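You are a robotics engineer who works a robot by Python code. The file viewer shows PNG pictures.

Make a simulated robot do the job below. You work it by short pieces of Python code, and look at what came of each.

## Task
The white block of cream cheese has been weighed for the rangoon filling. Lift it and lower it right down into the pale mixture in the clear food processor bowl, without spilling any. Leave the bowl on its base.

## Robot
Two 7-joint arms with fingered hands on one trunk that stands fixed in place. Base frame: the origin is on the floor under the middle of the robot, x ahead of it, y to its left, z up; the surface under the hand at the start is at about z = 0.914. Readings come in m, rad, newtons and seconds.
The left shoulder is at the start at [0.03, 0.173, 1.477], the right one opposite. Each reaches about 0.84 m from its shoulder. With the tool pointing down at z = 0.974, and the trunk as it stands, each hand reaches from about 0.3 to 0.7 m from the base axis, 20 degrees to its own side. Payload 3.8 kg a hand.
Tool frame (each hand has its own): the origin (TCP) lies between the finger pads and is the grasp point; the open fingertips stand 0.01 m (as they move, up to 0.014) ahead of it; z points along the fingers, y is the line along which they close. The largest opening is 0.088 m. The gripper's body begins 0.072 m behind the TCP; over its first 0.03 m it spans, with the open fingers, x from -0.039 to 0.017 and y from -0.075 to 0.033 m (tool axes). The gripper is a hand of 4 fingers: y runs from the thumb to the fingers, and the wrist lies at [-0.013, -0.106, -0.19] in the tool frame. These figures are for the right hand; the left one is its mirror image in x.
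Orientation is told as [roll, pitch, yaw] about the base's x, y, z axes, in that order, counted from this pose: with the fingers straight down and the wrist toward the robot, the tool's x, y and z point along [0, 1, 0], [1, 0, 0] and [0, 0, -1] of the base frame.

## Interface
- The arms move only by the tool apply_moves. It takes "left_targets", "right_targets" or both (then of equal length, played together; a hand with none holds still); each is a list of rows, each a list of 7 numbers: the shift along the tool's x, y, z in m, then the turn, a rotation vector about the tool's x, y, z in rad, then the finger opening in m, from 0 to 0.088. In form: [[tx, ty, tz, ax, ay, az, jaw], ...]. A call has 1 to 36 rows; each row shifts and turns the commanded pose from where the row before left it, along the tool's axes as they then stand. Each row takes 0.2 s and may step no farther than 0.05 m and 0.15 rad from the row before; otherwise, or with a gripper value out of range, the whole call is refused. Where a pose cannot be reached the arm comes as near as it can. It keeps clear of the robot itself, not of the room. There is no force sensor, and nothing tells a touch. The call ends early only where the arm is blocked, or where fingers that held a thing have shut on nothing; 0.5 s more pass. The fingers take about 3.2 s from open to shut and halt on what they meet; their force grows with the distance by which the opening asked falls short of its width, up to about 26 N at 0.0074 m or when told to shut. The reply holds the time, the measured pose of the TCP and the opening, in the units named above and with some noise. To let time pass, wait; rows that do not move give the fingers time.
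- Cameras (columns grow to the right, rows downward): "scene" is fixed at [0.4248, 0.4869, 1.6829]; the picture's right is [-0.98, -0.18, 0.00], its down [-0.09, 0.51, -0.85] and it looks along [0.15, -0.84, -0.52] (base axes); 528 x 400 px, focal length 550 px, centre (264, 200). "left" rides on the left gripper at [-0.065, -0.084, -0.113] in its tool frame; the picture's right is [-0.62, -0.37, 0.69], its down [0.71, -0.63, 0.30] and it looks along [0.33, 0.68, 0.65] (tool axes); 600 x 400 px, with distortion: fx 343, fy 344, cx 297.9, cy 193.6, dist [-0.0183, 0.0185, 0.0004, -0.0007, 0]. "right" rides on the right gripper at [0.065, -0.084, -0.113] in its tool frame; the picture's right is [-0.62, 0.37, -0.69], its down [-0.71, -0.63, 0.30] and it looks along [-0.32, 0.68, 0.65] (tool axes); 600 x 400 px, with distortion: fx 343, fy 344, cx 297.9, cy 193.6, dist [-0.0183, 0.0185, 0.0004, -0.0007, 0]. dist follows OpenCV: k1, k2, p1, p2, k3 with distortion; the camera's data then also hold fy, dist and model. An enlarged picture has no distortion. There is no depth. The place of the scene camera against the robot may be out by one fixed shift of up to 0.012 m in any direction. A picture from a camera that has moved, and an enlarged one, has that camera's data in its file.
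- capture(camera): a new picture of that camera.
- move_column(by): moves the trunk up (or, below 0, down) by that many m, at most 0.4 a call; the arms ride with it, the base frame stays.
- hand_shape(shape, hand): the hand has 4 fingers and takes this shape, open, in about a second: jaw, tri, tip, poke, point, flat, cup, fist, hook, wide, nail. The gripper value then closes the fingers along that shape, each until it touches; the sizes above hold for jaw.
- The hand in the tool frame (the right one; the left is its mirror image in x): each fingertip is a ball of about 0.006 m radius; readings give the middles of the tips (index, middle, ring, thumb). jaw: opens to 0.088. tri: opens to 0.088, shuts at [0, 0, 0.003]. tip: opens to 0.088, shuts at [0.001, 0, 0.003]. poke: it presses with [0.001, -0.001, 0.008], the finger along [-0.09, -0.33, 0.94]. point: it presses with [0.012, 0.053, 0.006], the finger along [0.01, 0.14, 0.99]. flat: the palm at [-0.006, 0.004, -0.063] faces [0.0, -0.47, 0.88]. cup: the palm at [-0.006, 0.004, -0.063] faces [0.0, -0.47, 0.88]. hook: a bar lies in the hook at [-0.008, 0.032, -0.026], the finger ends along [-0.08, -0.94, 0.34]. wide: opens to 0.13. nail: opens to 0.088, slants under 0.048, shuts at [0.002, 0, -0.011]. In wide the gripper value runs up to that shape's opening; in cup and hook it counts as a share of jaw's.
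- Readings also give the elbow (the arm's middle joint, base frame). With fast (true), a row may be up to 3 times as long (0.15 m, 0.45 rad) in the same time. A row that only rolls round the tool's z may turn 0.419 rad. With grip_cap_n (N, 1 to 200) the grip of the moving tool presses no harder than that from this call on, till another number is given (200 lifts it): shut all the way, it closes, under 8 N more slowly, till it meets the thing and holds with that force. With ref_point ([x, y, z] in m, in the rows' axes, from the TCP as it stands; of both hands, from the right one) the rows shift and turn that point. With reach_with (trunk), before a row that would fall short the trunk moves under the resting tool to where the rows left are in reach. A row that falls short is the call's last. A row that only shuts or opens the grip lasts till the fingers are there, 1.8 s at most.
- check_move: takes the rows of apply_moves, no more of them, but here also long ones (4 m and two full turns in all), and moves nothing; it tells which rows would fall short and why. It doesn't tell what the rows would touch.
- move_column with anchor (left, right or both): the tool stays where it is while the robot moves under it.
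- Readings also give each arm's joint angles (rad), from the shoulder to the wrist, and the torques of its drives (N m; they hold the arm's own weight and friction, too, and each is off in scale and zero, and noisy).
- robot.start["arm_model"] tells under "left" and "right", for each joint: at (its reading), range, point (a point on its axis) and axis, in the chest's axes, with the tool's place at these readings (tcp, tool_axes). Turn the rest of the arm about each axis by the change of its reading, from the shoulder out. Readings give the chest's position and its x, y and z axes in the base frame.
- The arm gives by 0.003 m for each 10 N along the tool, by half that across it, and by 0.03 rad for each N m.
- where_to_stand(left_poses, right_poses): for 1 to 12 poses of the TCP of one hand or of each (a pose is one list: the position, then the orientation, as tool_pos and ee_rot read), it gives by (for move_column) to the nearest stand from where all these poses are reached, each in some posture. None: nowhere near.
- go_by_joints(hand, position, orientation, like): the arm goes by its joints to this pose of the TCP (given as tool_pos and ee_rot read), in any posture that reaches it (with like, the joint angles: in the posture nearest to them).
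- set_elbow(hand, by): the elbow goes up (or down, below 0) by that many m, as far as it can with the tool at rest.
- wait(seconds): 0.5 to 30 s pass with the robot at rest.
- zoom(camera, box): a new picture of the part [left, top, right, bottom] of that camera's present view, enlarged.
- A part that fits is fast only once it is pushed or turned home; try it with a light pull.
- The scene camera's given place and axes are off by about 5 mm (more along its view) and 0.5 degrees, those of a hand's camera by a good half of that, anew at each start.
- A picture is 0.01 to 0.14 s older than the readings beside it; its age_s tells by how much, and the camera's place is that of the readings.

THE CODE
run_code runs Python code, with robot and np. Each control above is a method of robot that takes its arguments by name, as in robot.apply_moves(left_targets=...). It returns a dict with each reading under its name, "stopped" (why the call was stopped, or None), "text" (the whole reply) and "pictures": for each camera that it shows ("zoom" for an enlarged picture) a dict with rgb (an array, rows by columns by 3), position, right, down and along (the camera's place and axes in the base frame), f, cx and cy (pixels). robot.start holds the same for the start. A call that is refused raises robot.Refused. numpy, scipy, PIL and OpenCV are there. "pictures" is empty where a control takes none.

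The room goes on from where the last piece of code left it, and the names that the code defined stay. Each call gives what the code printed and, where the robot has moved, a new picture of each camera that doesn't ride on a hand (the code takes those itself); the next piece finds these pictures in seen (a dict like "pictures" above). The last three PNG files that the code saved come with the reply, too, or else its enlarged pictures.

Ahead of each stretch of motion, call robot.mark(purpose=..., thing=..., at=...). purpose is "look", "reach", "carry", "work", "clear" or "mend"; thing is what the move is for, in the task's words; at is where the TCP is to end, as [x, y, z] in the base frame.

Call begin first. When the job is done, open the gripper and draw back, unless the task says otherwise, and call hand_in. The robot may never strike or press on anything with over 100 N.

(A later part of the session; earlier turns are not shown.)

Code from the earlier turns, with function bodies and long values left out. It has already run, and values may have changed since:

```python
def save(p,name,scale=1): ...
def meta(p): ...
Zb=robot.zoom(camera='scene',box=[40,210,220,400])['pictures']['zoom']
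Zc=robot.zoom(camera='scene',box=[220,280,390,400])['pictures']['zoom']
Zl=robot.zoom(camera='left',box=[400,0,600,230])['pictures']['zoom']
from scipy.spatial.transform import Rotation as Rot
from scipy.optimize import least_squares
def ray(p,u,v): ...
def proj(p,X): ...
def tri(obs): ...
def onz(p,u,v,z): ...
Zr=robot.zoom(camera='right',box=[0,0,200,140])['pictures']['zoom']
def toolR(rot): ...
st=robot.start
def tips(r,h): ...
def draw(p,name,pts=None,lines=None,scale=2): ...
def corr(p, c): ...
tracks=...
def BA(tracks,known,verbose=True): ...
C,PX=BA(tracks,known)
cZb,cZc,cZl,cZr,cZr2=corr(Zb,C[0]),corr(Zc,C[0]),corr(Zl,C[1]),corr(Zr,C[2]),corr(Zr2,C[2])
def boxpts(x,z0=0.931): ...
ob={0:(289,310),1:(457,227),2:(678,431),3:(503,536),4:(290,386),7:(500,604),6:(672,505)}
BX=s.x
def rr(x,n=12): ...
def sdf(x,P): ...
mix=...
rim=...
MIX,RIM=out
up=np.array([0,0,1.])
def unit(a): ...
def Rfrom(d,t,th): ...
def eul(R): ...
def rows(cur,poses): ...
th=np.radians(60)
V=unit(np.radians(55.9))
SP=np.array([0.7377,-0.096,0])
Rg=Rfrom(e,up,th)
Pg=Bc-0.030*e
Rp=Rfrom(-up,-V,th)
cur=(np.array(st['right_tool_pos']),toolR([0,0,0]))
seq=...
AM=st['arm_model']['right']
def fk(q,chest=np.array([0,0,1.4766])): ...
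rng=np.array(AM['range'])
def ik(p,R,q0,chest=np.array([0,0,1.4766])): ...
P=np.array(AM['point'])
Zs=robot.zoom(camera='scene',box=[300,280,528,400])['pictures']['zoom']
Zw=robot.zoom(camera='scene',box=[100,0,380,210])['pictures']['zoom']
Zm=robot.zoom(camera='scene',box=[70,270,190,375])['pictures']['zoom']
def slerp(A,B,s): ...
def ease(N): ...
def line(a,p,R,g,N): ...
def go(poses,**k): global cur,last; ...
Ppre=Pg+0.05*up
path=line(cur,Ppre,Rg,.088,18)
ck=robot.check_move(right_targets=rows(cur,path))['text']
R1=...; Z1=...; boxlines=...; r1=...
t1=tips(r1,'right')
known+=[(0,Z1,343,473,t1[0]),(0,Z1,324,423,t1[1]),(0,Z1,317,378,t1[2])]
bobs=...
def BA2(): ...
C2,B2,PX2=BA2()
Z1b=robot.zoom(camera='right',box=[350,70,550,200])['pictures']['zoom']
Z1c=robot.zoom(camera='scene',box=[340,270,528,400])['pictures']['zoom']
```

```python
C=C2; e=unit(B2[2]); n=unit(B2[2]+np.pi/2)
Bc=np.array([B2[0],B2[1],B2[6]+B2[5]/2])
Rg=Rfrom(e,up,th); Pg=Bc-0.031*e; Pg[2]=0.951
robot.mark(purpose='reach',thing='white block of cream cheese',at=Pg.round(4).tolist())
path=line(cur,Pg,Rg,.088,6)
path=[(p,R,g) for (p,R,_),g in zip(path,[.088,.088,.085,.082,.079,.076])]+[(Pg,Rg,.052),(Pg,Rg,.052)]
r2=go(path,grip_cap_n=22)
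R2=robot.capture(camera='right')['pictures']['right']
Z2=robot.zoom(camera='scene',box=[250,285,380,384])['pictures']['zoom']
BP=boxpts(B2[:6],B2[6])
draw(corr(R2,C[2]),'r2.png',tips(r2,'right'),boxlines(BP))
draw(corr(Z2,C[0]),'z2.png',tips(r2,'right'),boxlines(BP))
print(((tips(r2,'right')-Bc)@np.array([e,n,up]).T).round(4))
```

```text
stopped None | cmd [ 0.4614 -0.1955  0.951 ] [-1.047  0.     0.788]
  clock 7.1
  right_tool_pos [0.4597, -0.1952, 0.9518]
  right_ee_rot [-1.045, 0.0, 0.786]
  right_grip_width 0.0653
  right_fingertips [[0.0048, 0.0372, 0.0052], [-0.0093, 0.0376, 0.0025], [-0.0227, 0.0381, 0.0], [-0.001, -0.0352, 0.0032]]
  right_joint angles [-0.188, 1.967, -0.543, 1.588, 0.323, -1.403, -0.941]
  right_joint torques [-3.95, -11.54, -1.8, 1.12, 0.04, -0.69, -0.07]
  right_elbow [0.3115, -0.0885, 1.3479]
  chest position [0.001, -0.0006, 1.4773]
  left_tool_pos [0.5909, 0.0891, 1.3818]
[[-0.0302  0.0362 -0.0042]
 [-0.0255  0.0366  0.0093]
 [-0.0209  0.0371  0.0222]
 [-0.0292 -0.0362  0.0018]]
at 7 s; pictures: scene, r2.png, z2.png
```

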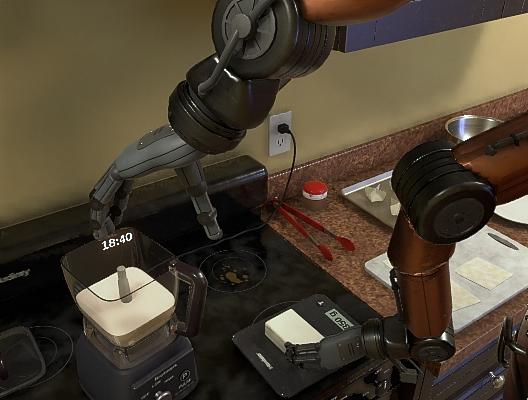

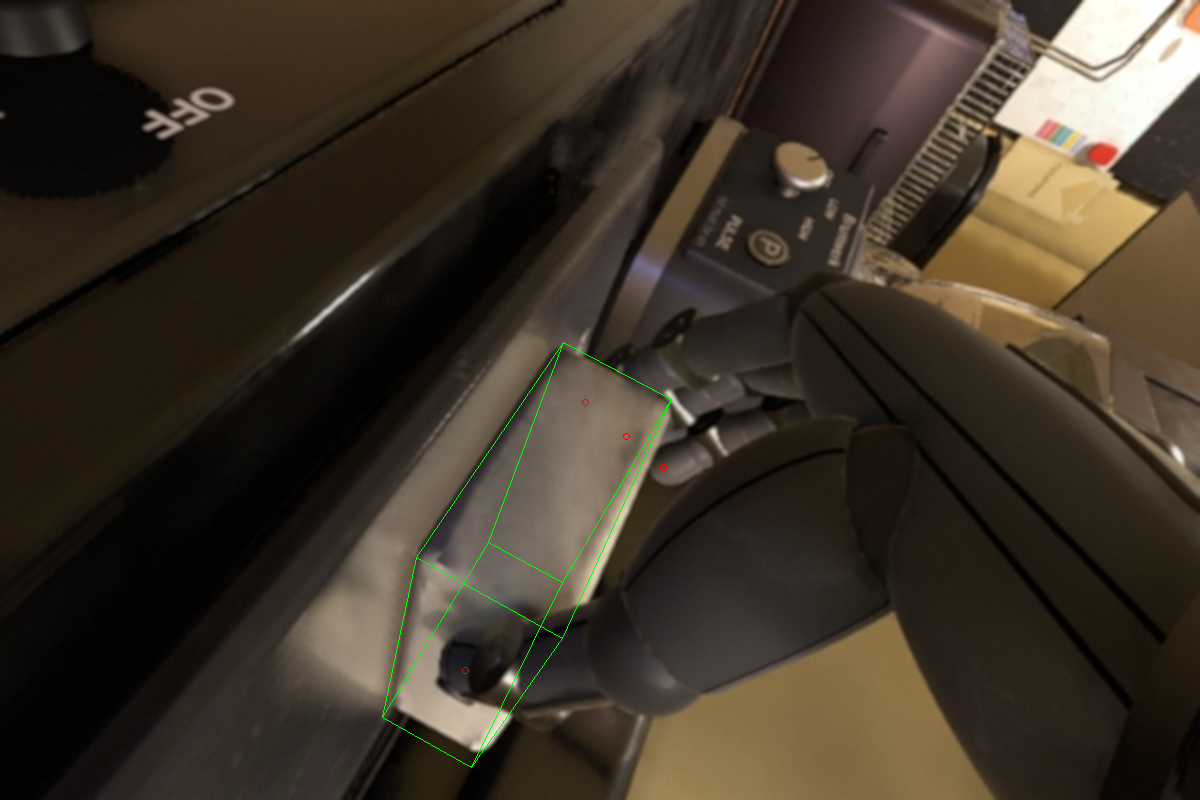

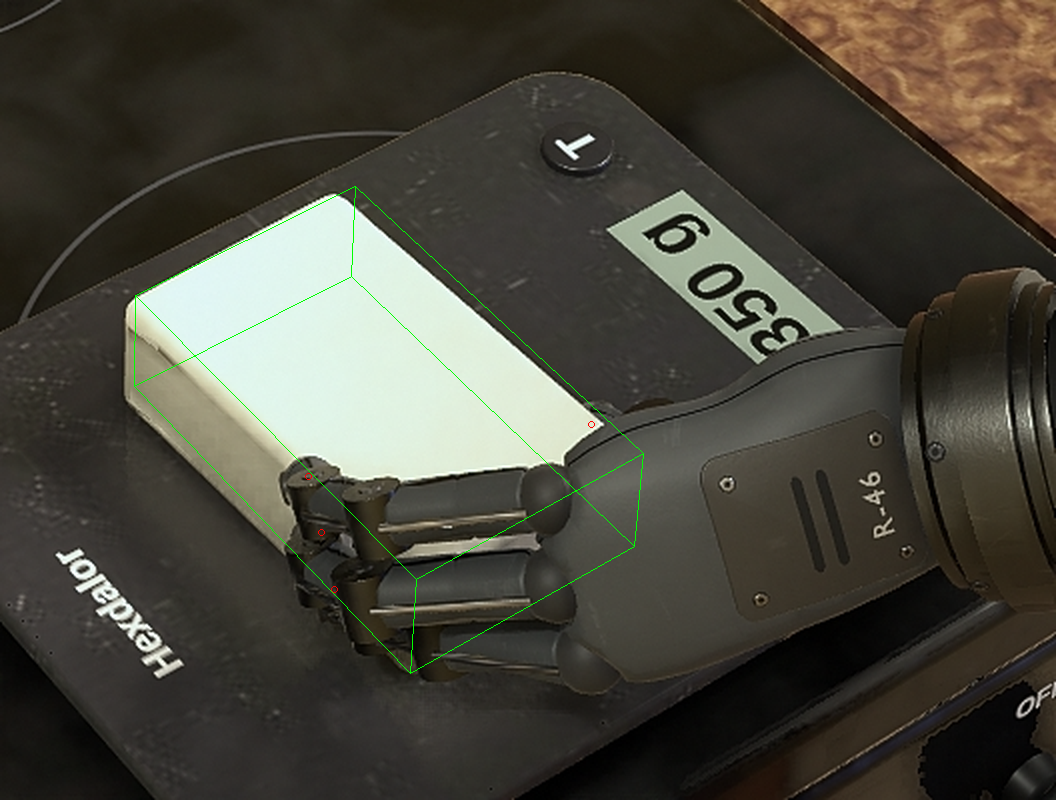

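```python
from scipy.interpolate import CubicSpline
Pab=SP+0.031*V+up*1.285
W=np.array([Pg,Pg+[0.002,0,.07],[.48,-.192,1.16],[.545,-.168,1.275],[.655,-.118,1.305],Pab])
sW=np.r_[0,np.cumsum(np.linalg.norm(np.diff(W,axis=0),axis=1))];spl=CubicSpline(sW,W,bc_type='natural')
def sm(x): x=np.clip(x,0,1);return (1-np.cos(np.pi*x))/2
def carry(s): return spl(s),slerp(Rg,Rp,sm(s/0.36)),.052
Bt=(BP-Pg)@Rg
s1=0.04*ease(5); s2=0.04+(sW[-1]-0.04)*np.cumsum(w:=np.minimum(np.minimum(np.arange(1,37)/3,np.arange(36,0,-1)/6),np.r_[np.full(19,.75),np.linspace(.75,1.3,6),np.full(11,1.3)]))/w.sum()
q=np.array(r2['right_joint angles'])
for s in np.r_[s1,s2][::2]:
    p,R,g=carry(s);B=p+Bt@R.T;q,er=ik(p,R,q);J=fk(q)[2]
    print(round(s,3),p.round(3),'low',B[:,2].min().round(3),'xmax',B[:,0].max().round(3),'wrist',J[5].round(2),'cam',(p+R@[.065,-.084,-.113]).round(2),q.round(1))
rw=np.array(rows(carry(0.04)[:2],[carry(s) for s in s2]));print(np.linalg.norm(rw[:,:3],axis=1).max(),np.linalg.norm(rw[:,3:6],axis=1).max())
ck=robot.check_move(right_targets=rows(cur,[carry(s) for s in np.r_[s1,s2][::2]]))['text'];print(ck)
if ck.startswith('every row'):
    robot.mark(purpose='carry',thing='white block of cream cheese',at=(SP+0.03*V+up*1.145).round(4).tolist())
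    r3=go([carry(s) for s in s1])
    R3=robot.capture(camera='right')['pictures']['right']
    Z3=robot.zoom(camera='scene',box=[250,275,380,374])['pictures']['zoom']
    def inhand(r,Bt): return np.array(r['right_tool_pos'])+Bt@toolR(r['right_ee_rot']).T
    draw(corr(R3,C[2]),'r3.png',tips(r3,'right'),boxlines(inhand(r3,Bt)))
    draw(corr(Z3,C[0]),'z3.png',tips(r3,'right'),boxlines(inhand(r3,Bt)))
```

```text
0.004 [ 0.461 -0.195  0.955] low 0.939 xmax 0.542 wrist [ 0.27 -0.16  1.06] cam [ 0.31 -0.16  0.96] [-0.2  2.  -0.5  1.6  0.3 -1.4 -0.9]
0.026 [ 0.462 -0.195  0.977] low 0.959 xmax 0.542 wrist [ 0.28 -0.16  1.08] cam [ 0.31 -0.16  0.98] [-0.2  1.9 -0.5  1.7  0.3 -1.4 -0.9]
0.04 [ 0.462 -0.195  0.991] low 0.971 xmax 0.541 wrist [ 0.28 -0.16  1.1 ] cam [ 0.31 -0.16  0.99] [-0.2  1.8 -0.5  1.8  0.3 -1.4 -0.9]
0.058 [ 0.463 -0.195  1.009] low 0.984 xmax 0.54 wrist [ 0.28 -0.16  1.12] cam [ 0.31 -0.15  1.01] [-0.2  1.8 -0.5  1.8  0.3 -1.4 -0.8]
0.085 [ 0.464 -0.195  1.036] low 1.002 xmax 0.538 wrist [ 0.28 -0.16  1.15] cam [ 0.32 -0.14  1.05] [-0.2  1.7 -0.5  1.9  0.3 -1.4 -0.7]
0.113 [ 0.465 -0.195  1.063] low 1.017 xmax 0.535 wrist [ 0.29 -0.16  1.19] cam [ 0.33 -0.13  1.09] [-0.2  1.5 -0.4  2.   0.2 -1.4 -0.6]
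0.14 [ 0.468 -0.195  1.091] low 1.032 xmax 0.531 wrist [ 0.3  -0.16  1.23] cam [ 0.34 -0.12  1.13] [-0.2  1.4 -0.4  2.1  0.2 -1.3 -0.5]
0.167 [ 0.471 -0.194  1.118] low 1.047 xmax 0.529 wrist [ 0.31 -0.17  1.26] cam [ 0.35 -0.11  1.17] [-0.1  1.2 -0.3  2.2  0.2 -1.2 -0.4]
0.195 [ 0.476 -0.193  1.145] low 1.065 xmax 0.527 wrist [ 0.32 -0.18  1.3 ] cam [ 0.37 -0.11  1.22] [-0.1  1.1 -0.3  2.2  0.1 -1.1 -0.3]
0.222 [ 0.483 -0.191  1.172] low 1.086 xmax 0.529 wrist [ 0.33 -0.19  1.33] cam [ 0.39 -0.11  1.26] [-0.   1.  -0.2  2.2  0.1 -1.  -0.1]
0.249 [ 0.493 -0.188  1.198] low 1.111 xmax 0.534 wrist [ 0.34 -0.19  1.36] cam [ 0.4  -0.12  1.3 ] [ 0.   0.8 -0.2  2.2  0.1 -0.9 -0. ]
0.276 [ 0.504 -0.184  1.224] low 1.137 xmax 0.542 wrist [ 0.36 -0.2   1.38] cam [ 0.42 -0.12  1.34] [ 0.1  0.8 -0.1  2.2  0.2 -0.7  0.1]
0.304 [ 0.519 -0.179  1.247] low 1.162 xmax 0.555 wrist [ 0.37 -0.2   1.41] cam [ 0.44 -0.12  1.37] [ 0.1  0.7 -0.1  2.2  0.2 -0.6  0.1]
0.337 [ 0.54  -0.17   1.271] low 1.188 xmax 0.575 wrist [ 0.39 -0.2   1.43] cam [ 0.47 -0.12  1.4 ] [ 0.1  0.7 -0.   2.1  0.3 -0.5  0.2]
0.378 [ 0.572 -0.156  1.291] low 1.209 xmax 0.607 wrist [ 0.42 -0.18  1.45] cam [ 0.5  -0.11  1.42] [-0.   0.7 -0.1  2.   0.4 -0.4  0.1]
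0.426 [ 0.615 -0.137  1.303] low 1.221 xmax 0.649 wrist [ 0.47 -0.17  1.46] cam [ 0.54 -0.09  1.43] [-0.2  0.8 -0.2  1.8  0.6 -0.3  0.1]
0.473 [ 0.659 -0.116  1.305] low 1.223 xmax 0.694 wrist [ 0.51 -0.14  1.46] cam [ 0.59 -0.07  1.44] [-0.3  0.9 -0.4  1.6  0.7 -0.1  0.1]
0.518 [ 0.699 -0.097  1.299] low 1.217 xmax 0.734 wrist [ 0.55 -0.13  1.46] cam [ 0.63 -0.05  1.43] [-0.4  1.1 -0.6  1.4  0.8  0.   0.2]
0.551 [ 0.729 -0.083  1.292] low 1.21 xmax 0.764 wrist [ 0.58 -0.11  1.45] cam [ 0.66 -0.04  1.42] [-0.4  1.2 -0.7  1.2  0.8  0.2  0.3]
0.572 [ 0.747 -0.074  1.287] low 1.205 xmax 0.782 wrist [ 0.6  -0.1   1.45] cam [ 0.68 -0.03  1.42] [-0.4  1.3 -0.8  1.   0.8  0.2  0.4]
0.581 [ 0.755 -0.07   1.285] low 1.203 xmax 0.79 wrist [ 0.61 -0.1   1.44] cam [ 0.69 -0.02  1.42] [-0.4  1.4 -0.8  0.9  0.8  0.3  0.4]
0.024532442674851218 0.11820212075600674
every row is in reach
right fingertips at the last pose, as now bent (base frame): [[0.788, -0.085, 1.283], [0.781, -0.096, 1.278], [0.774, -0.108, 1.274], [0.725, -0.05, 1.282]]
stopped None | cmd [ 0.4624 -0.1955  0.991 ] [-1.008 -0.032  0.755]
  clock 8.6
  right_tool_pos [0.4616, -0.1958, 0.9906]
  right_ee_rot [-1.008, -0.028, 0.757]
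  right_grip_width 0.0659
  right_fingertips [[0.0054, 0.0382, 0.0053], [-0.0087, 0.0382, 0.0036], [-0.0227, 0.0381, 0.0], [0.0026, -0.0339, 0.0035]]
  right_joint angles [-0.18, 1.81, -0.489, 1.763, 0.257, -1.45, -0.937]
  right_joint torques [-4.86, -13.57, -1.69, 1.66, 0.34, -1.35, -0.15]
  right_elbow [0.3372, -0.1022, 1.3865]
  chest position [0.0004, -0.0002, 1.4759]
  left_tool_pos [0.5912, 0.089, 1.3818]
at 9 s; pictures: scene, r3.png, z3.png
```

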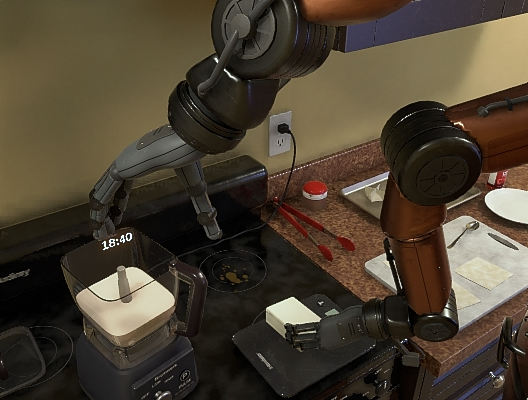

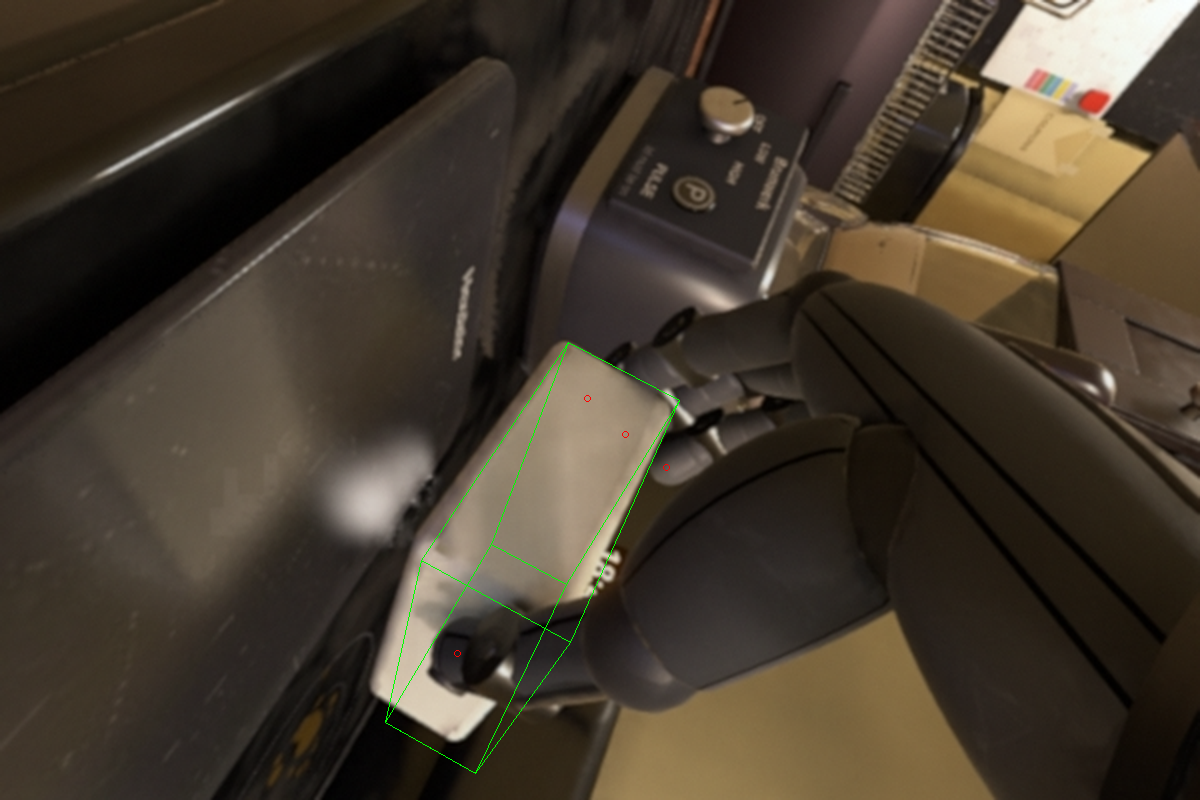

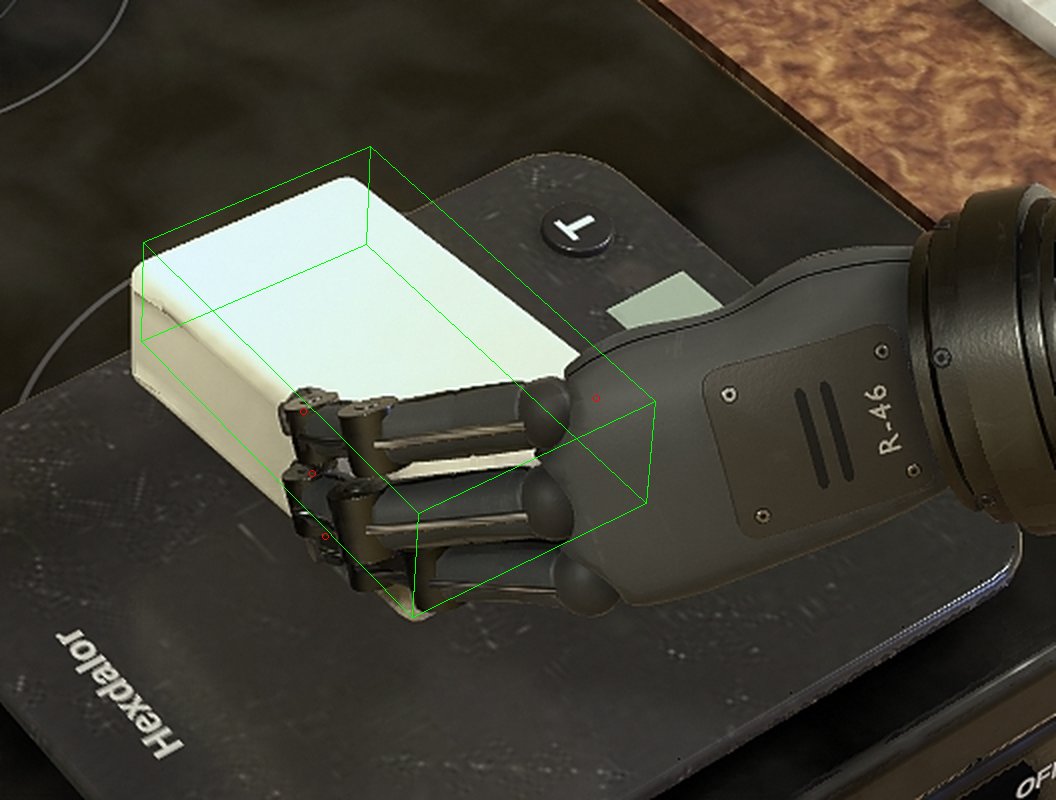

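```python
robot.mark(purpose='carry',thing='white block of cream cheese',at=(SP+0.03*V+up*1.145).round(4).tolist())
r4=go([carry(s) for s in s2])
R4=robot.capture(camera='right')['pictures']['right']
Z4=robot.zoom(camera='scene',box=[0,110,220,350])['pictures']['zoom']
L4=robot.zoom(camera='left',box=[330,0,600,180])['pictures']['zoom']
for p,c,nm in((R4,2,'r4'),(Z4,0,'z4'),(L4,1,'l4')):
    draw(corr(p,C[c]),nm+'.png',tips(r4,'right'),boxlines(inhand(r4,Bt))+[rr(MIX),rr(RIM)])
```

```text
stopped None | cmd [ 0.7551 -0.0703  1.285 ] [ 0.524  0.    -0.595]
  clock 16.9
  right_tool_pos [0.7559, -0.0702, 1.2869]
  right_ee_rot [0.522, 0.0, -0.596]
  right_grip_width 0.0653
  right_fingertips [[0.0043, 0.0372, 0.0043], [-0.0087, 0.0382, 0.0036], [-0.0227, 0.0381, 0.0], [0.0004, -0.034, 0.0028]]
  right_joint angles [-0.473, 1.389, -0.942, 0.96, 1.011, 0.326, 0.316]
  right_joint torques [-6.29, -19.95, -3.94, -4.3, 0.19, -0.99, -0.05]
  right_elbow [0.3315, -0.0743, 1.5552]
  chest position [0.0005, -0.0001, 1.476]
  left_tool_pos [0.5913, 0.0891, 1.3817]
at 17 s; pictures: scene, r4.png, z4.png, l4.png
```

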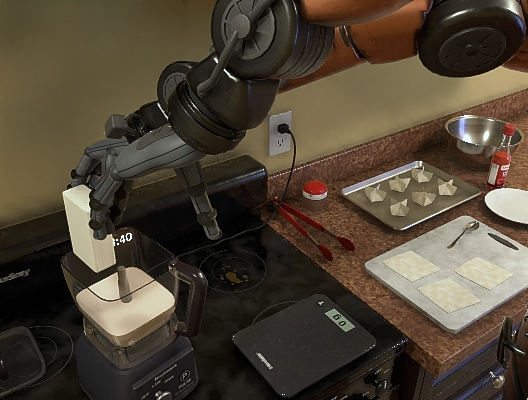

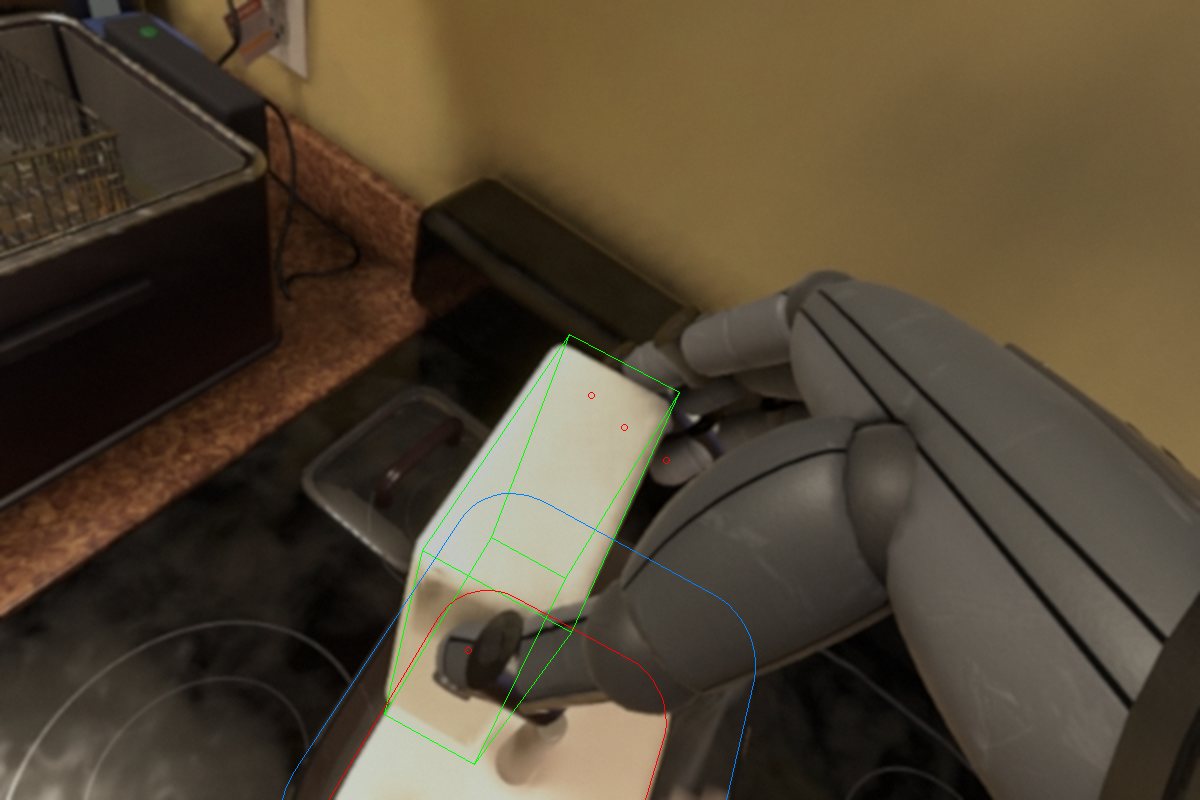

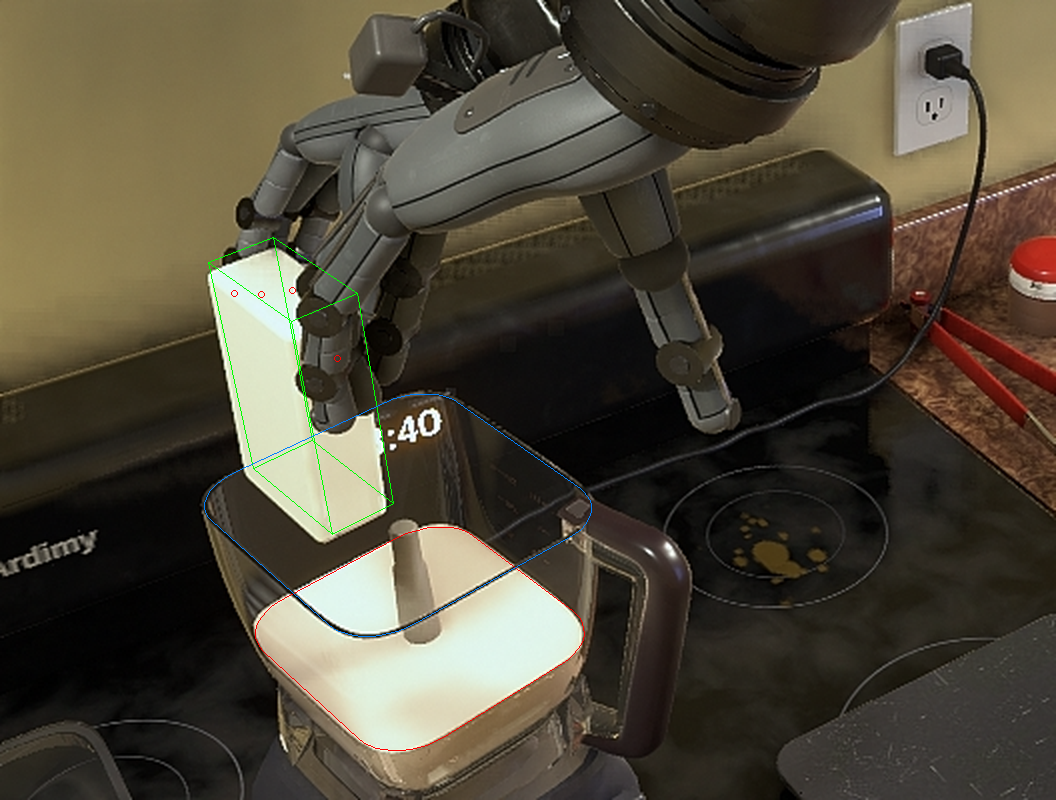

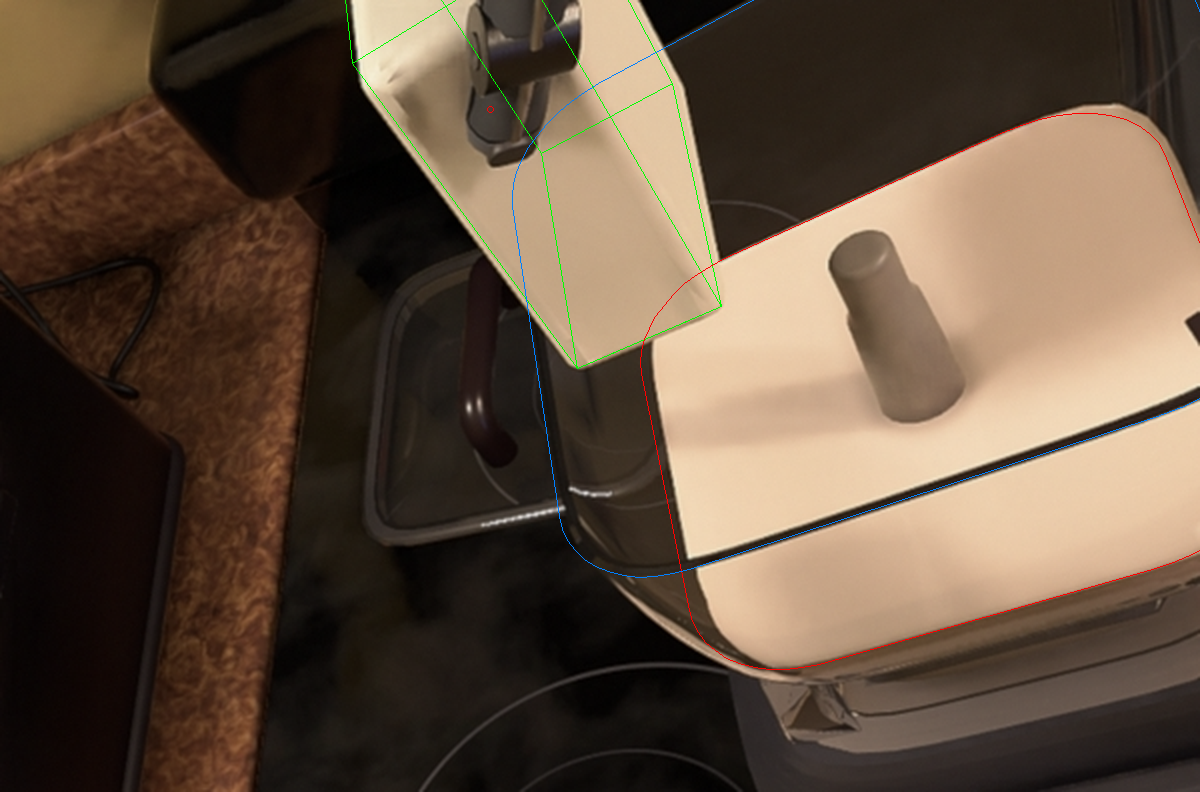

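```python
Z4b=robot.zoom(camera='scene',box=[20,170,190,310])['pictures']['zoom'];save(Z4b,'z4b.png',2)
R4b=robot.zoom(camera='right',box=[120,240,400,400])['pictures']['zoom'];save(R4b,'r4b.png',2)
L4b=robot.zoom(camera='left',box=[380,0,600,146])['pictures']['zoom'];save(L4b,'l4b.png',2)
```

```text
at 17 s; pictures: z4b.png, r4b.png, l4b.png
```

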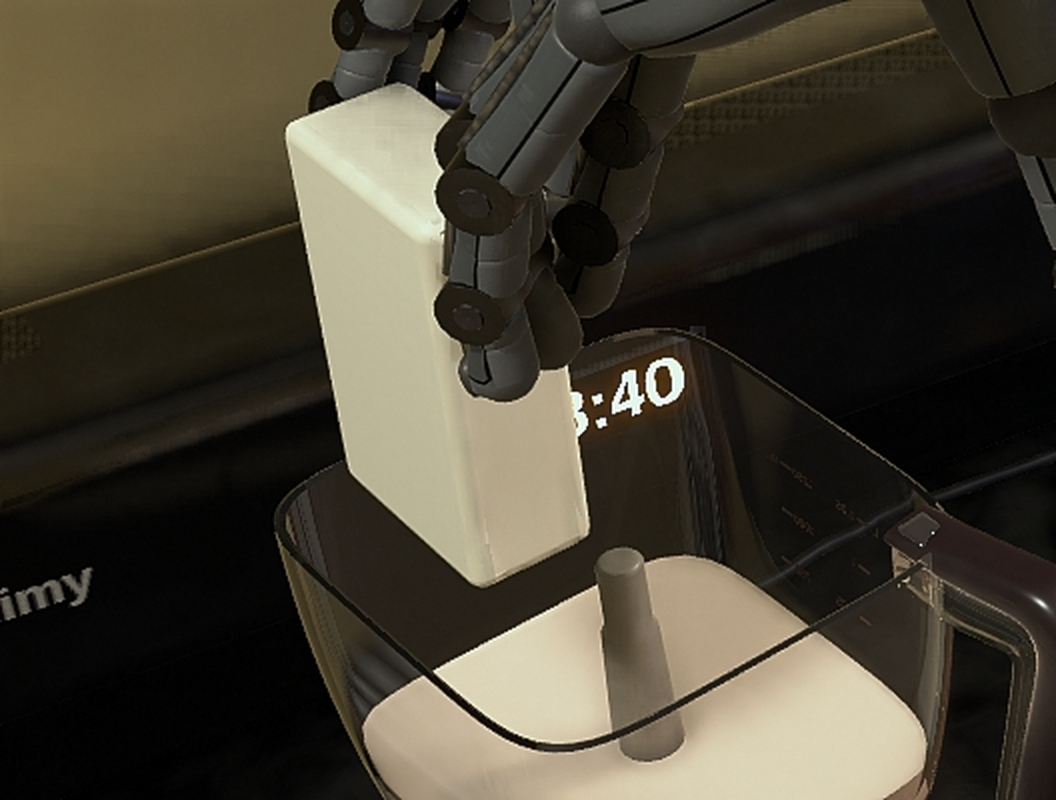

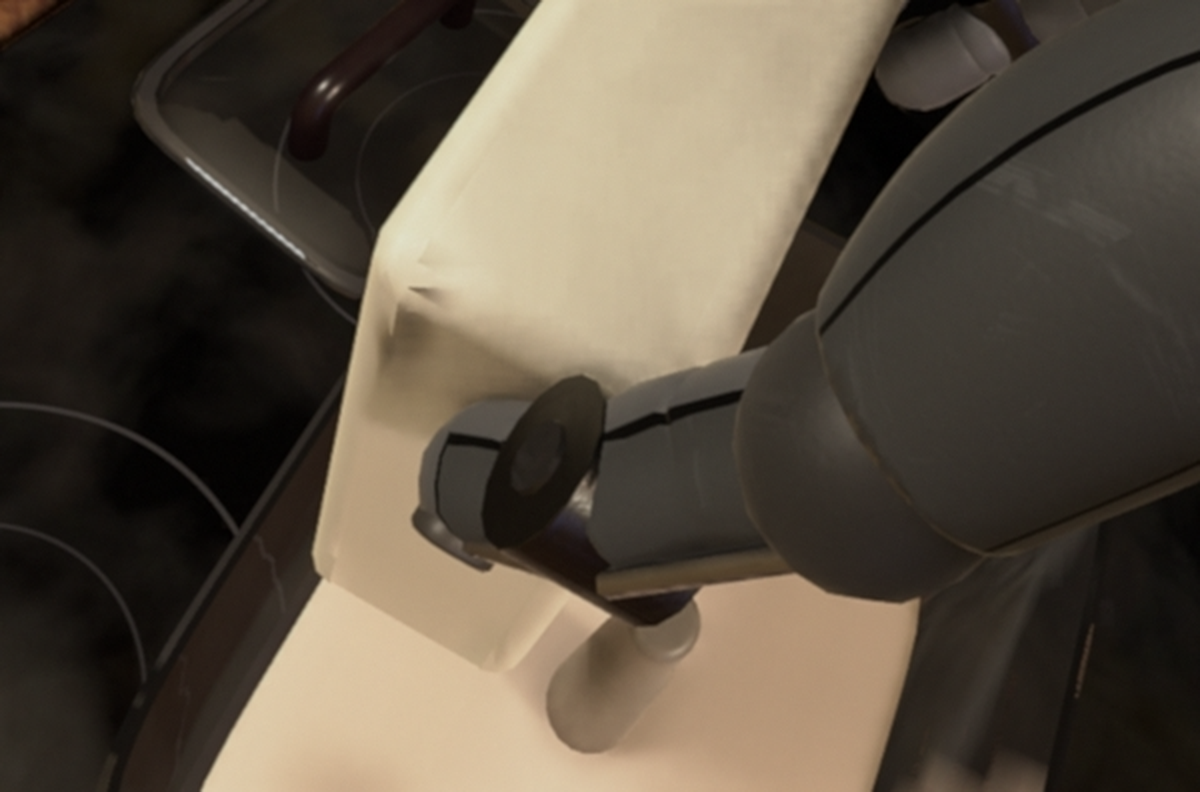

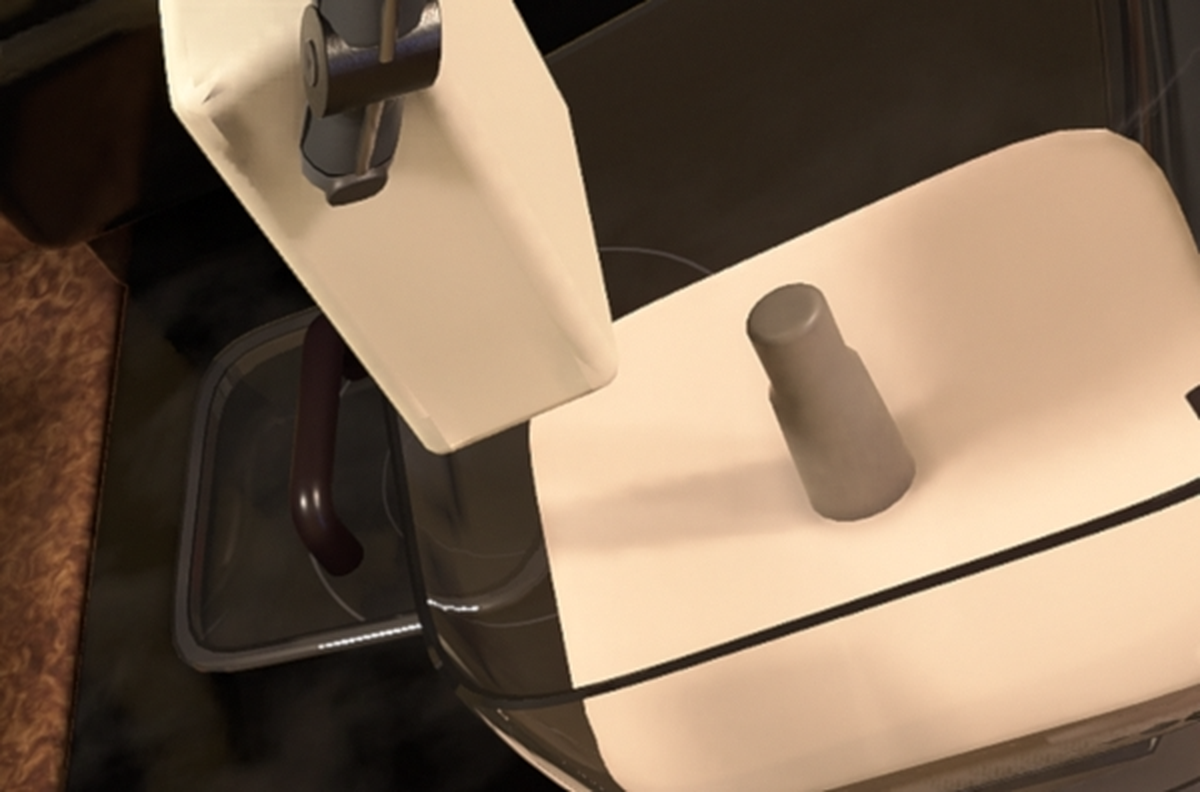

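```python
from scipy.optimize import minimize_scalar
def raybox(o,d,c,R,h,r=0.003):
    o2=R.T@(o-c);d2=R.T@d;t0=-o2@d2;ts=t0+np.linspace(-.08,.08,641)
    q=np.abs(o2+ts[:,None]*d2)-(h-r)
    return (np.linalg.norm(np.maximum(q,0),axis=1)+np.minimum(q.max(1),0)-r).min()
sil=[(0,Z4b,u,v) for u,v in[(290,165),(318,310),(344,450),(370,493),(420,537),(460,573),(510,577),(570,546),(586,490),(571,390),(310,114),(375,89),(425,97)]]+\
 [(1,L4b,u,v) for u,v in[(162,20),(169,85),(200,148),(300,280),(410,422),(470,442),(590,391),(608,305),(575,140),(555,80),(522,15)]]+\
 [(2,R4b,u,v) for u,v in[(527,20),(460,118),(400,203),(362,300),(340,420),(320,520),(370,605),(460,655),(540,634),(760,310),(830,165),(885,45)]]+[(2,R4,u,v) for u,v in[(585,355),(650,389)]]
mix2=[(0,Zb,u,v) for p,u,v in mix if p is cZb]+[(1,Zl,u,v) for p,u,v in mix if p is cZl]+[(3,Zr,u,v) for p,u,v in mix if p is cZr]+[(2,R4b,u,v) for u,v in[(300,617),(250,700),(210,775),(912,650),(885,750)]]+[(1,L4b,u,v) for u,v in[(531,450),(550,570),(570,675),(700,280),(900,193),(1180,215)]]+[(4,Z1b,u,v) for u,v in[(641,365),(619,455)]]
rim2=[(0,Zb,u,v) for p,u,v in rim if p is cZb]+[(1,Zl,u,v) for p,u,v in rim if p is cZl]+[(3,Zr,u,v) for p,u,v in rim if p is cZr]+[(2,R4b,u,v) for u,v in[(320,425),(240,535),(160,662)]]+[(4,Z1b,u,v) for u,v in[(1027,490),(900,527)]]
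spt=[(0,Z4b,620,562),(1,L4b,786,315),(2,R4b,666,629),(3,Zr,532,249)]
spb=[(0,Z4b,652,741),(1,L4b,861,478),(2,R4b,592,708),(3,Zr,464,391)]
Rb0=toolR(r4['right_ee_rot'])@Rg.T@np.array([e,n,up]).T; cb0=inhand(r4,Bt).mean(0)
def unpack(x):
    Cs=x[:30].reshape(5,6);cx,cy,a=x[30:33]
    M=[cx,cy,x[33],a,*x[34:37]];Rm=[cx,cy,x[37],a,*x[38:41]]
    return Cs,M,Rm,x[41],cb0+x[42:45],Rot.from_rotvec(x[45:48]).as_matrix()@Rb0,x[48:51]
C5=C[[0,1,2,2,2]]
def res(x):
    Cs,M,Rm,zt,cb,Rb,h=unpack(x);r=list(((Cs-C5)/[.003,.003,.003,.0015,.0015,.0015]).ravel())
    for pts,m in((mix2,M),(rim2,Rm)): r+=list(sdf(m,[onz(corr(p,Cs[c]),u/2,v/2,m[2]) for c,p,u,v in pts])/.001)
    for pts,z in((spt,zt),(spb,M[2])):
        for c,p,u,v in pts: r+=list((onz(corr(p,Cs[c]),u/2,v/2,z)[:2]-M[:2])/.0006)
    for c,p,u,v in sil: r.append(raybox(*ray(corr(p,Cs[c]),u/2,v/2),cb,Rb,h)/.0005)
    r+=list((h-B2[3:6]/2)/.0007);return np.array(r)
s=least_squares(res,np.r_[C5.ravel(),.7377,-.096,-.595,MIX[2],MIX[4:],RIM[2],RIM[4:],1.163,np.zeros(6),B2[3:6]/2],x_scale=.01,max_nfev=30)
Cs,M2,Rm2,zt,cb,Rb,hb=unpack(s.x);print(s.cost,len(s.fun));print(np.round(M2,4),np.round(Rm2,4),zt,hb*2)
U=unit(M2[3]);V=unit(M2[3]+np.pi/2);SP=np.array([M2[0],M2[1],0]);F=np.array([U,V,up]).T
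sg=np.array([[i,j,k] for k in(1,-1) for i,j in[(1,1),(1,-1),(-1,-1),(-1,1)]])
Bw=cb+(sg*hb)@Rb.T
print(((Bw-SP)@F).round(4)); print((F.T@Rb).round(3))
# wall profile from side-view silhouettes: scale of the mixture outline that touches each ray
def prof(p,u,v):
    o,d=ray(p,u/2,v/2);P=o+np.linspace(.2,1.1,3000)[:,None]*d
    sd=sdf(M2,P);i=sd.argmin();return round(P[i,2],4),round(sd[i],4),((P[i]-SP)@F)[:2].round(3)
for u,v in[(1025,460),(900,405),(780,360),(645,320),(560,300),(480,293),(430,300),(378,313)]: print(prof(corr(Z1b,Cs[4]),u,v))
def inset(z,k): m=list(M2);m[2]=z;m[4]-=k;m[5]-=k;m[6]=M2[6]-k*.4;return rr(m)
Ls=[rr(M2),inset(1.068,.006),inset(1.060,.008)]
draw(corr(Z1b,Cs[4]),'a.png',None,Ls);draw(corr(Zm,Cs[0]),'b.png',None,Ls);draw(corr(Zr,Cs[3]),'c.png',None,Ls)
```

```text
50.71526663585985 181
[ 0.7378 -0.0957  1.1047 -0.5963  0.0643  0.0571  0.0244] [ 0.7378 -0.0957  1.1779 -0.5963  0.0713  0.0636  0.0241] 1.1638654195163782 [0.10327112 0.0631187  0.03168617]
[[ 0.0353  0.0187  1.2005]
 [-0.0277  0.0196  1.1982]
 [-0.0315  0.0191  1.3014]
 [ 0.0316  0.0182  1.3037]
 [ 0.0358  0.0504  1.2007]
 [-0.0273  0.0513  1.1984]
 [-0.031   0.0508  1.3016]
 [ 0.0321  0.0499  1.3039]]
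[[ 0.036  0.999 -0.014]
 [ 0.005 -0.015 -1.   ]
 [-0.999  0.036 -0.006]]
(np.float64(1.1779), np.float64(0.0109), array([-0.069,  0.053]))
(np.float64(1.1529), np.float64(0.0097), array([-0.068,  0.052]))
(np.float64(1.1297), np.float64(0.0074), array([-0.066,  0.051]))
(np.float64(1.1043), np.float64(0.0031), array([-0.062,  0.049]))
(np.float64(1.0886), np.float64(-0.0005), array([-0.059,  0.047]))
(np.float64(1.0749), np.float64(-0.0058), array([-0.055,  0.044]))
(np.float64(1.0674), np.float64(-0.0111), array([-0.05 ,  0.041]))
(np.float64(1.06), np.float64(-0.0175), array([-0.045,  0.037]))
at 17 s; pictures: a.png, b.png, c.png
```

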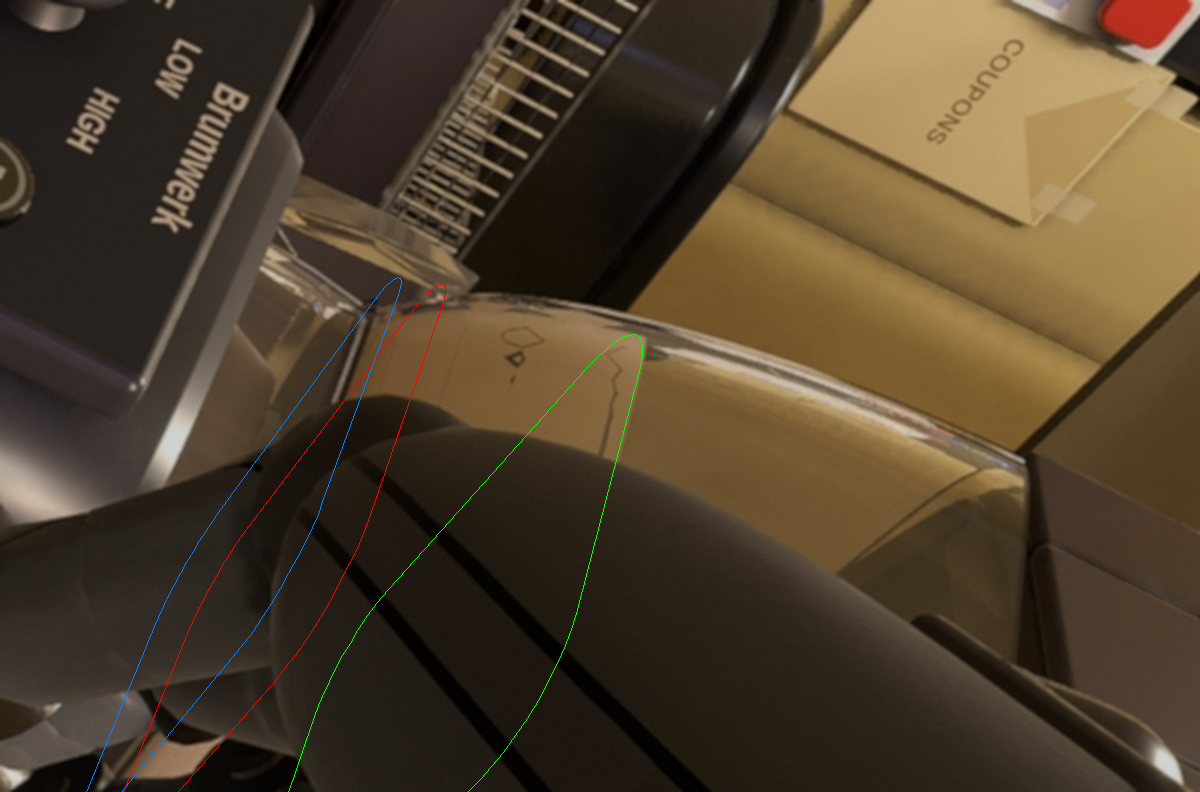

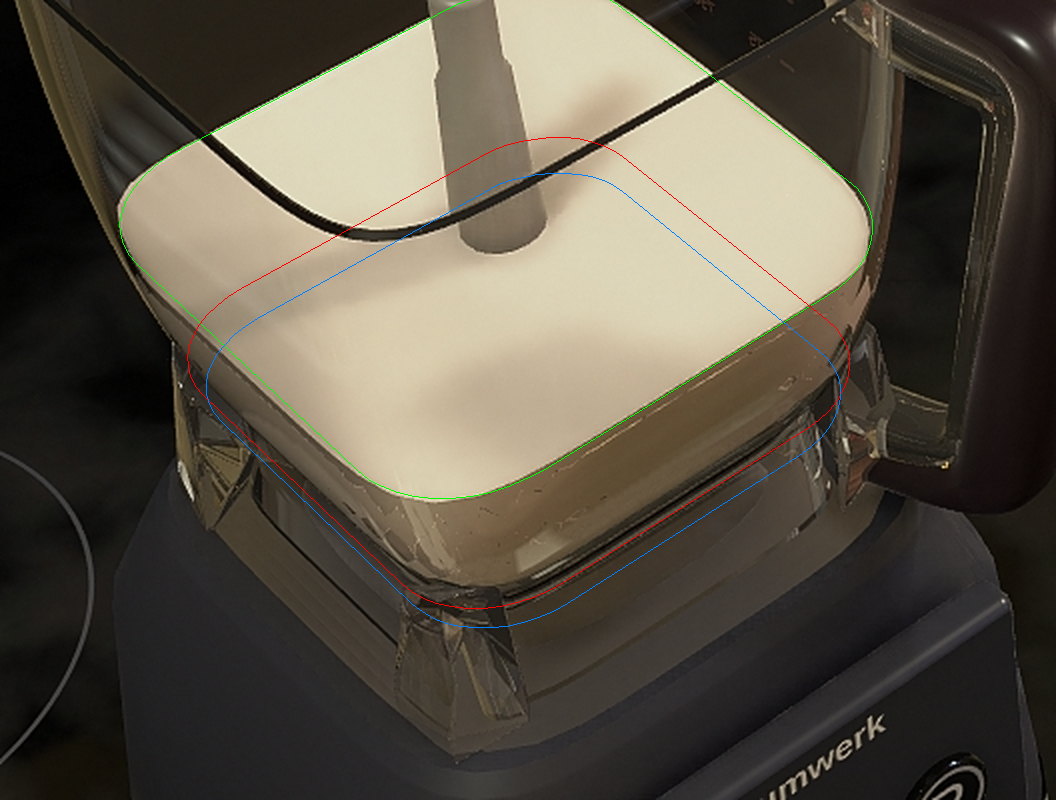

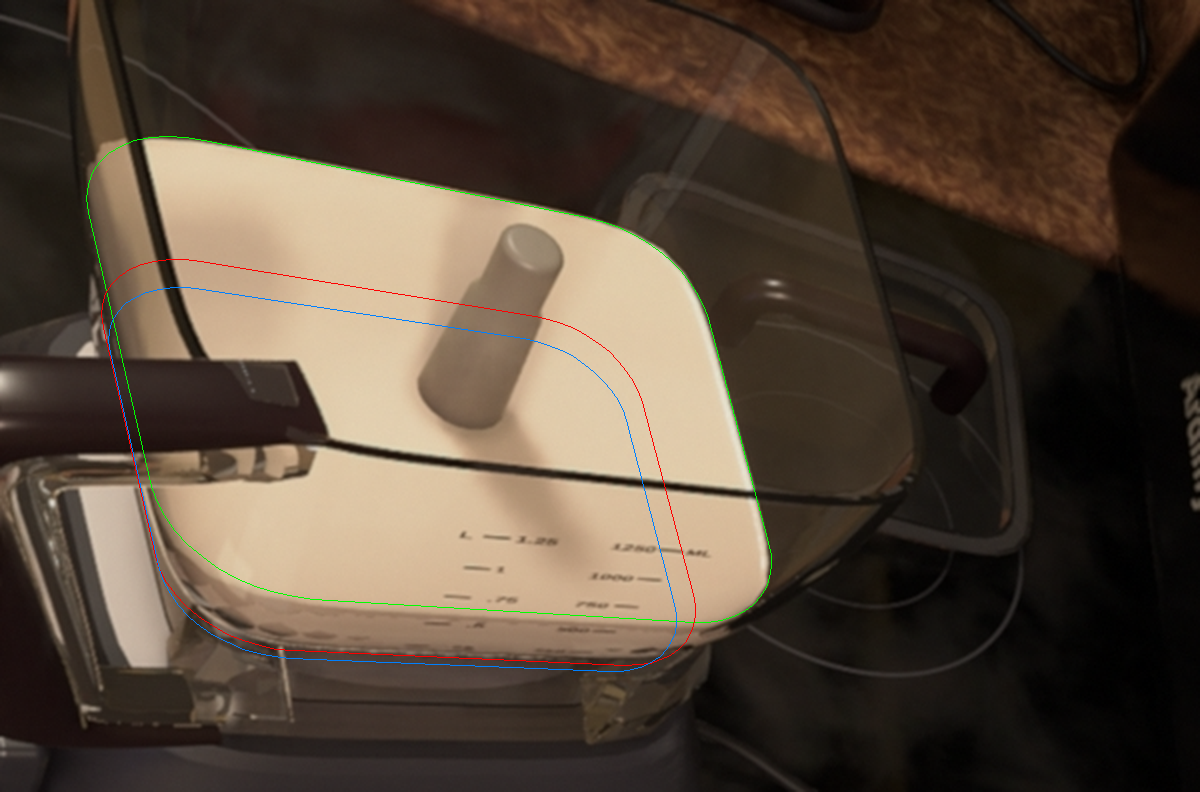

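```python
Rbd=F@np.array([[0,1,0],[0,0,-1],[-1,0,0.]])
dR=Rbd@Rb.T; Rpl=dR@cur[1]; off=dR@(cur[0]-cb)
cb_t=cur[1].T@(cb-cur[0]); Rb_t=cur[1].T@Rb
def tcp_for(zb,v=0.0305,u=0.0): return SP+u*U+v*V+up*(zb+hb[0])+off
def blockcmd(): return cur[0]+cur[1]@cb_t+(sg*hb)@(cur[1]@Rb_t).T
Pt=tcp_for(1.098);p0,Rs=cur
path=[]
for k,s_ in enumerate(ease(14)):
    a=sm((k+1)/5); p=p0+(Pt-p0)*[a,a,s_]; path.append((p,slerp(Rs,Rpl,a),.052))
ck=robot.check_move(right_targets=rows(cur,path+[(tcp_for(1.064),Rpl,.052)]))['text'];print(ck)
def look(tag):
    global Zx,Lx,Rx
    Zx=robot.zoom(camera='scene',box=[40,215,220,365])['pictures']['zoom']
    Lx=robot.zoom(camera='left',box=[400,20,600,170])['pictures']['zoom']
    Rx=robot.capture(camera='right')['pictures']['right']
    for p,c,nm in((Zx,0,'z'),(Lx,1,'l'),(Rx,2,'r')): draw(corr(p,Cs[c]),nm+tag+'.png',None,boxlines(blockcmd())+[rr(M2),rr(Rm2)])
if ck.startswith('every row'):
    robot.mark(purpose='carry',thing='white block of cream cheese',at=tcp_for(1.068).round(4).tolist())
    r5=go(path);look('5');R5=Rx
```

```text
every row is in reach
right fingertips at the last pose, as now bent (base frame): [[0.785, -0.088, 1.148], [0.779, -0.098, 1.141], [0.771, -0.11, 1.137], [0.723, -0.053, 1.149]]
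stopped None | cmd [ 0.7521 -0.0732  1.1837] [ 0.519  0.036 -0.581]
  clock 20.0
  right_tool_pos [0.7522, -0.0737, 1.1853]
  right_ee_rot [0.521, 0.036, -0.579]
  right_grip_width 0.0652
  right_fingertips [[0.0043, 0.0372, 0.0043], [-0.0087, 0.0382, 0.0036], [-0.0227, 0.0381, 0.0], [0.0004, -0.034, 0.0028]]
  right_joint angles [-0.323, 1.55, -0.819, 0.815, 1.023, 0.237, 0.26]
  right_joint torques [-5.88, -19.96, -3.09, -4.4, 0.19, -0.96, -0.05]
  right_elbow [0.3445, -0.0919, 1.4877]
  chest position [0.0006, -0.0001, 1.4759]
  left_tool_pos [0.5906, 0.0889, 1.3825]
at 22 s; pictures: scene, z5.png, l5.png, r5.png
```

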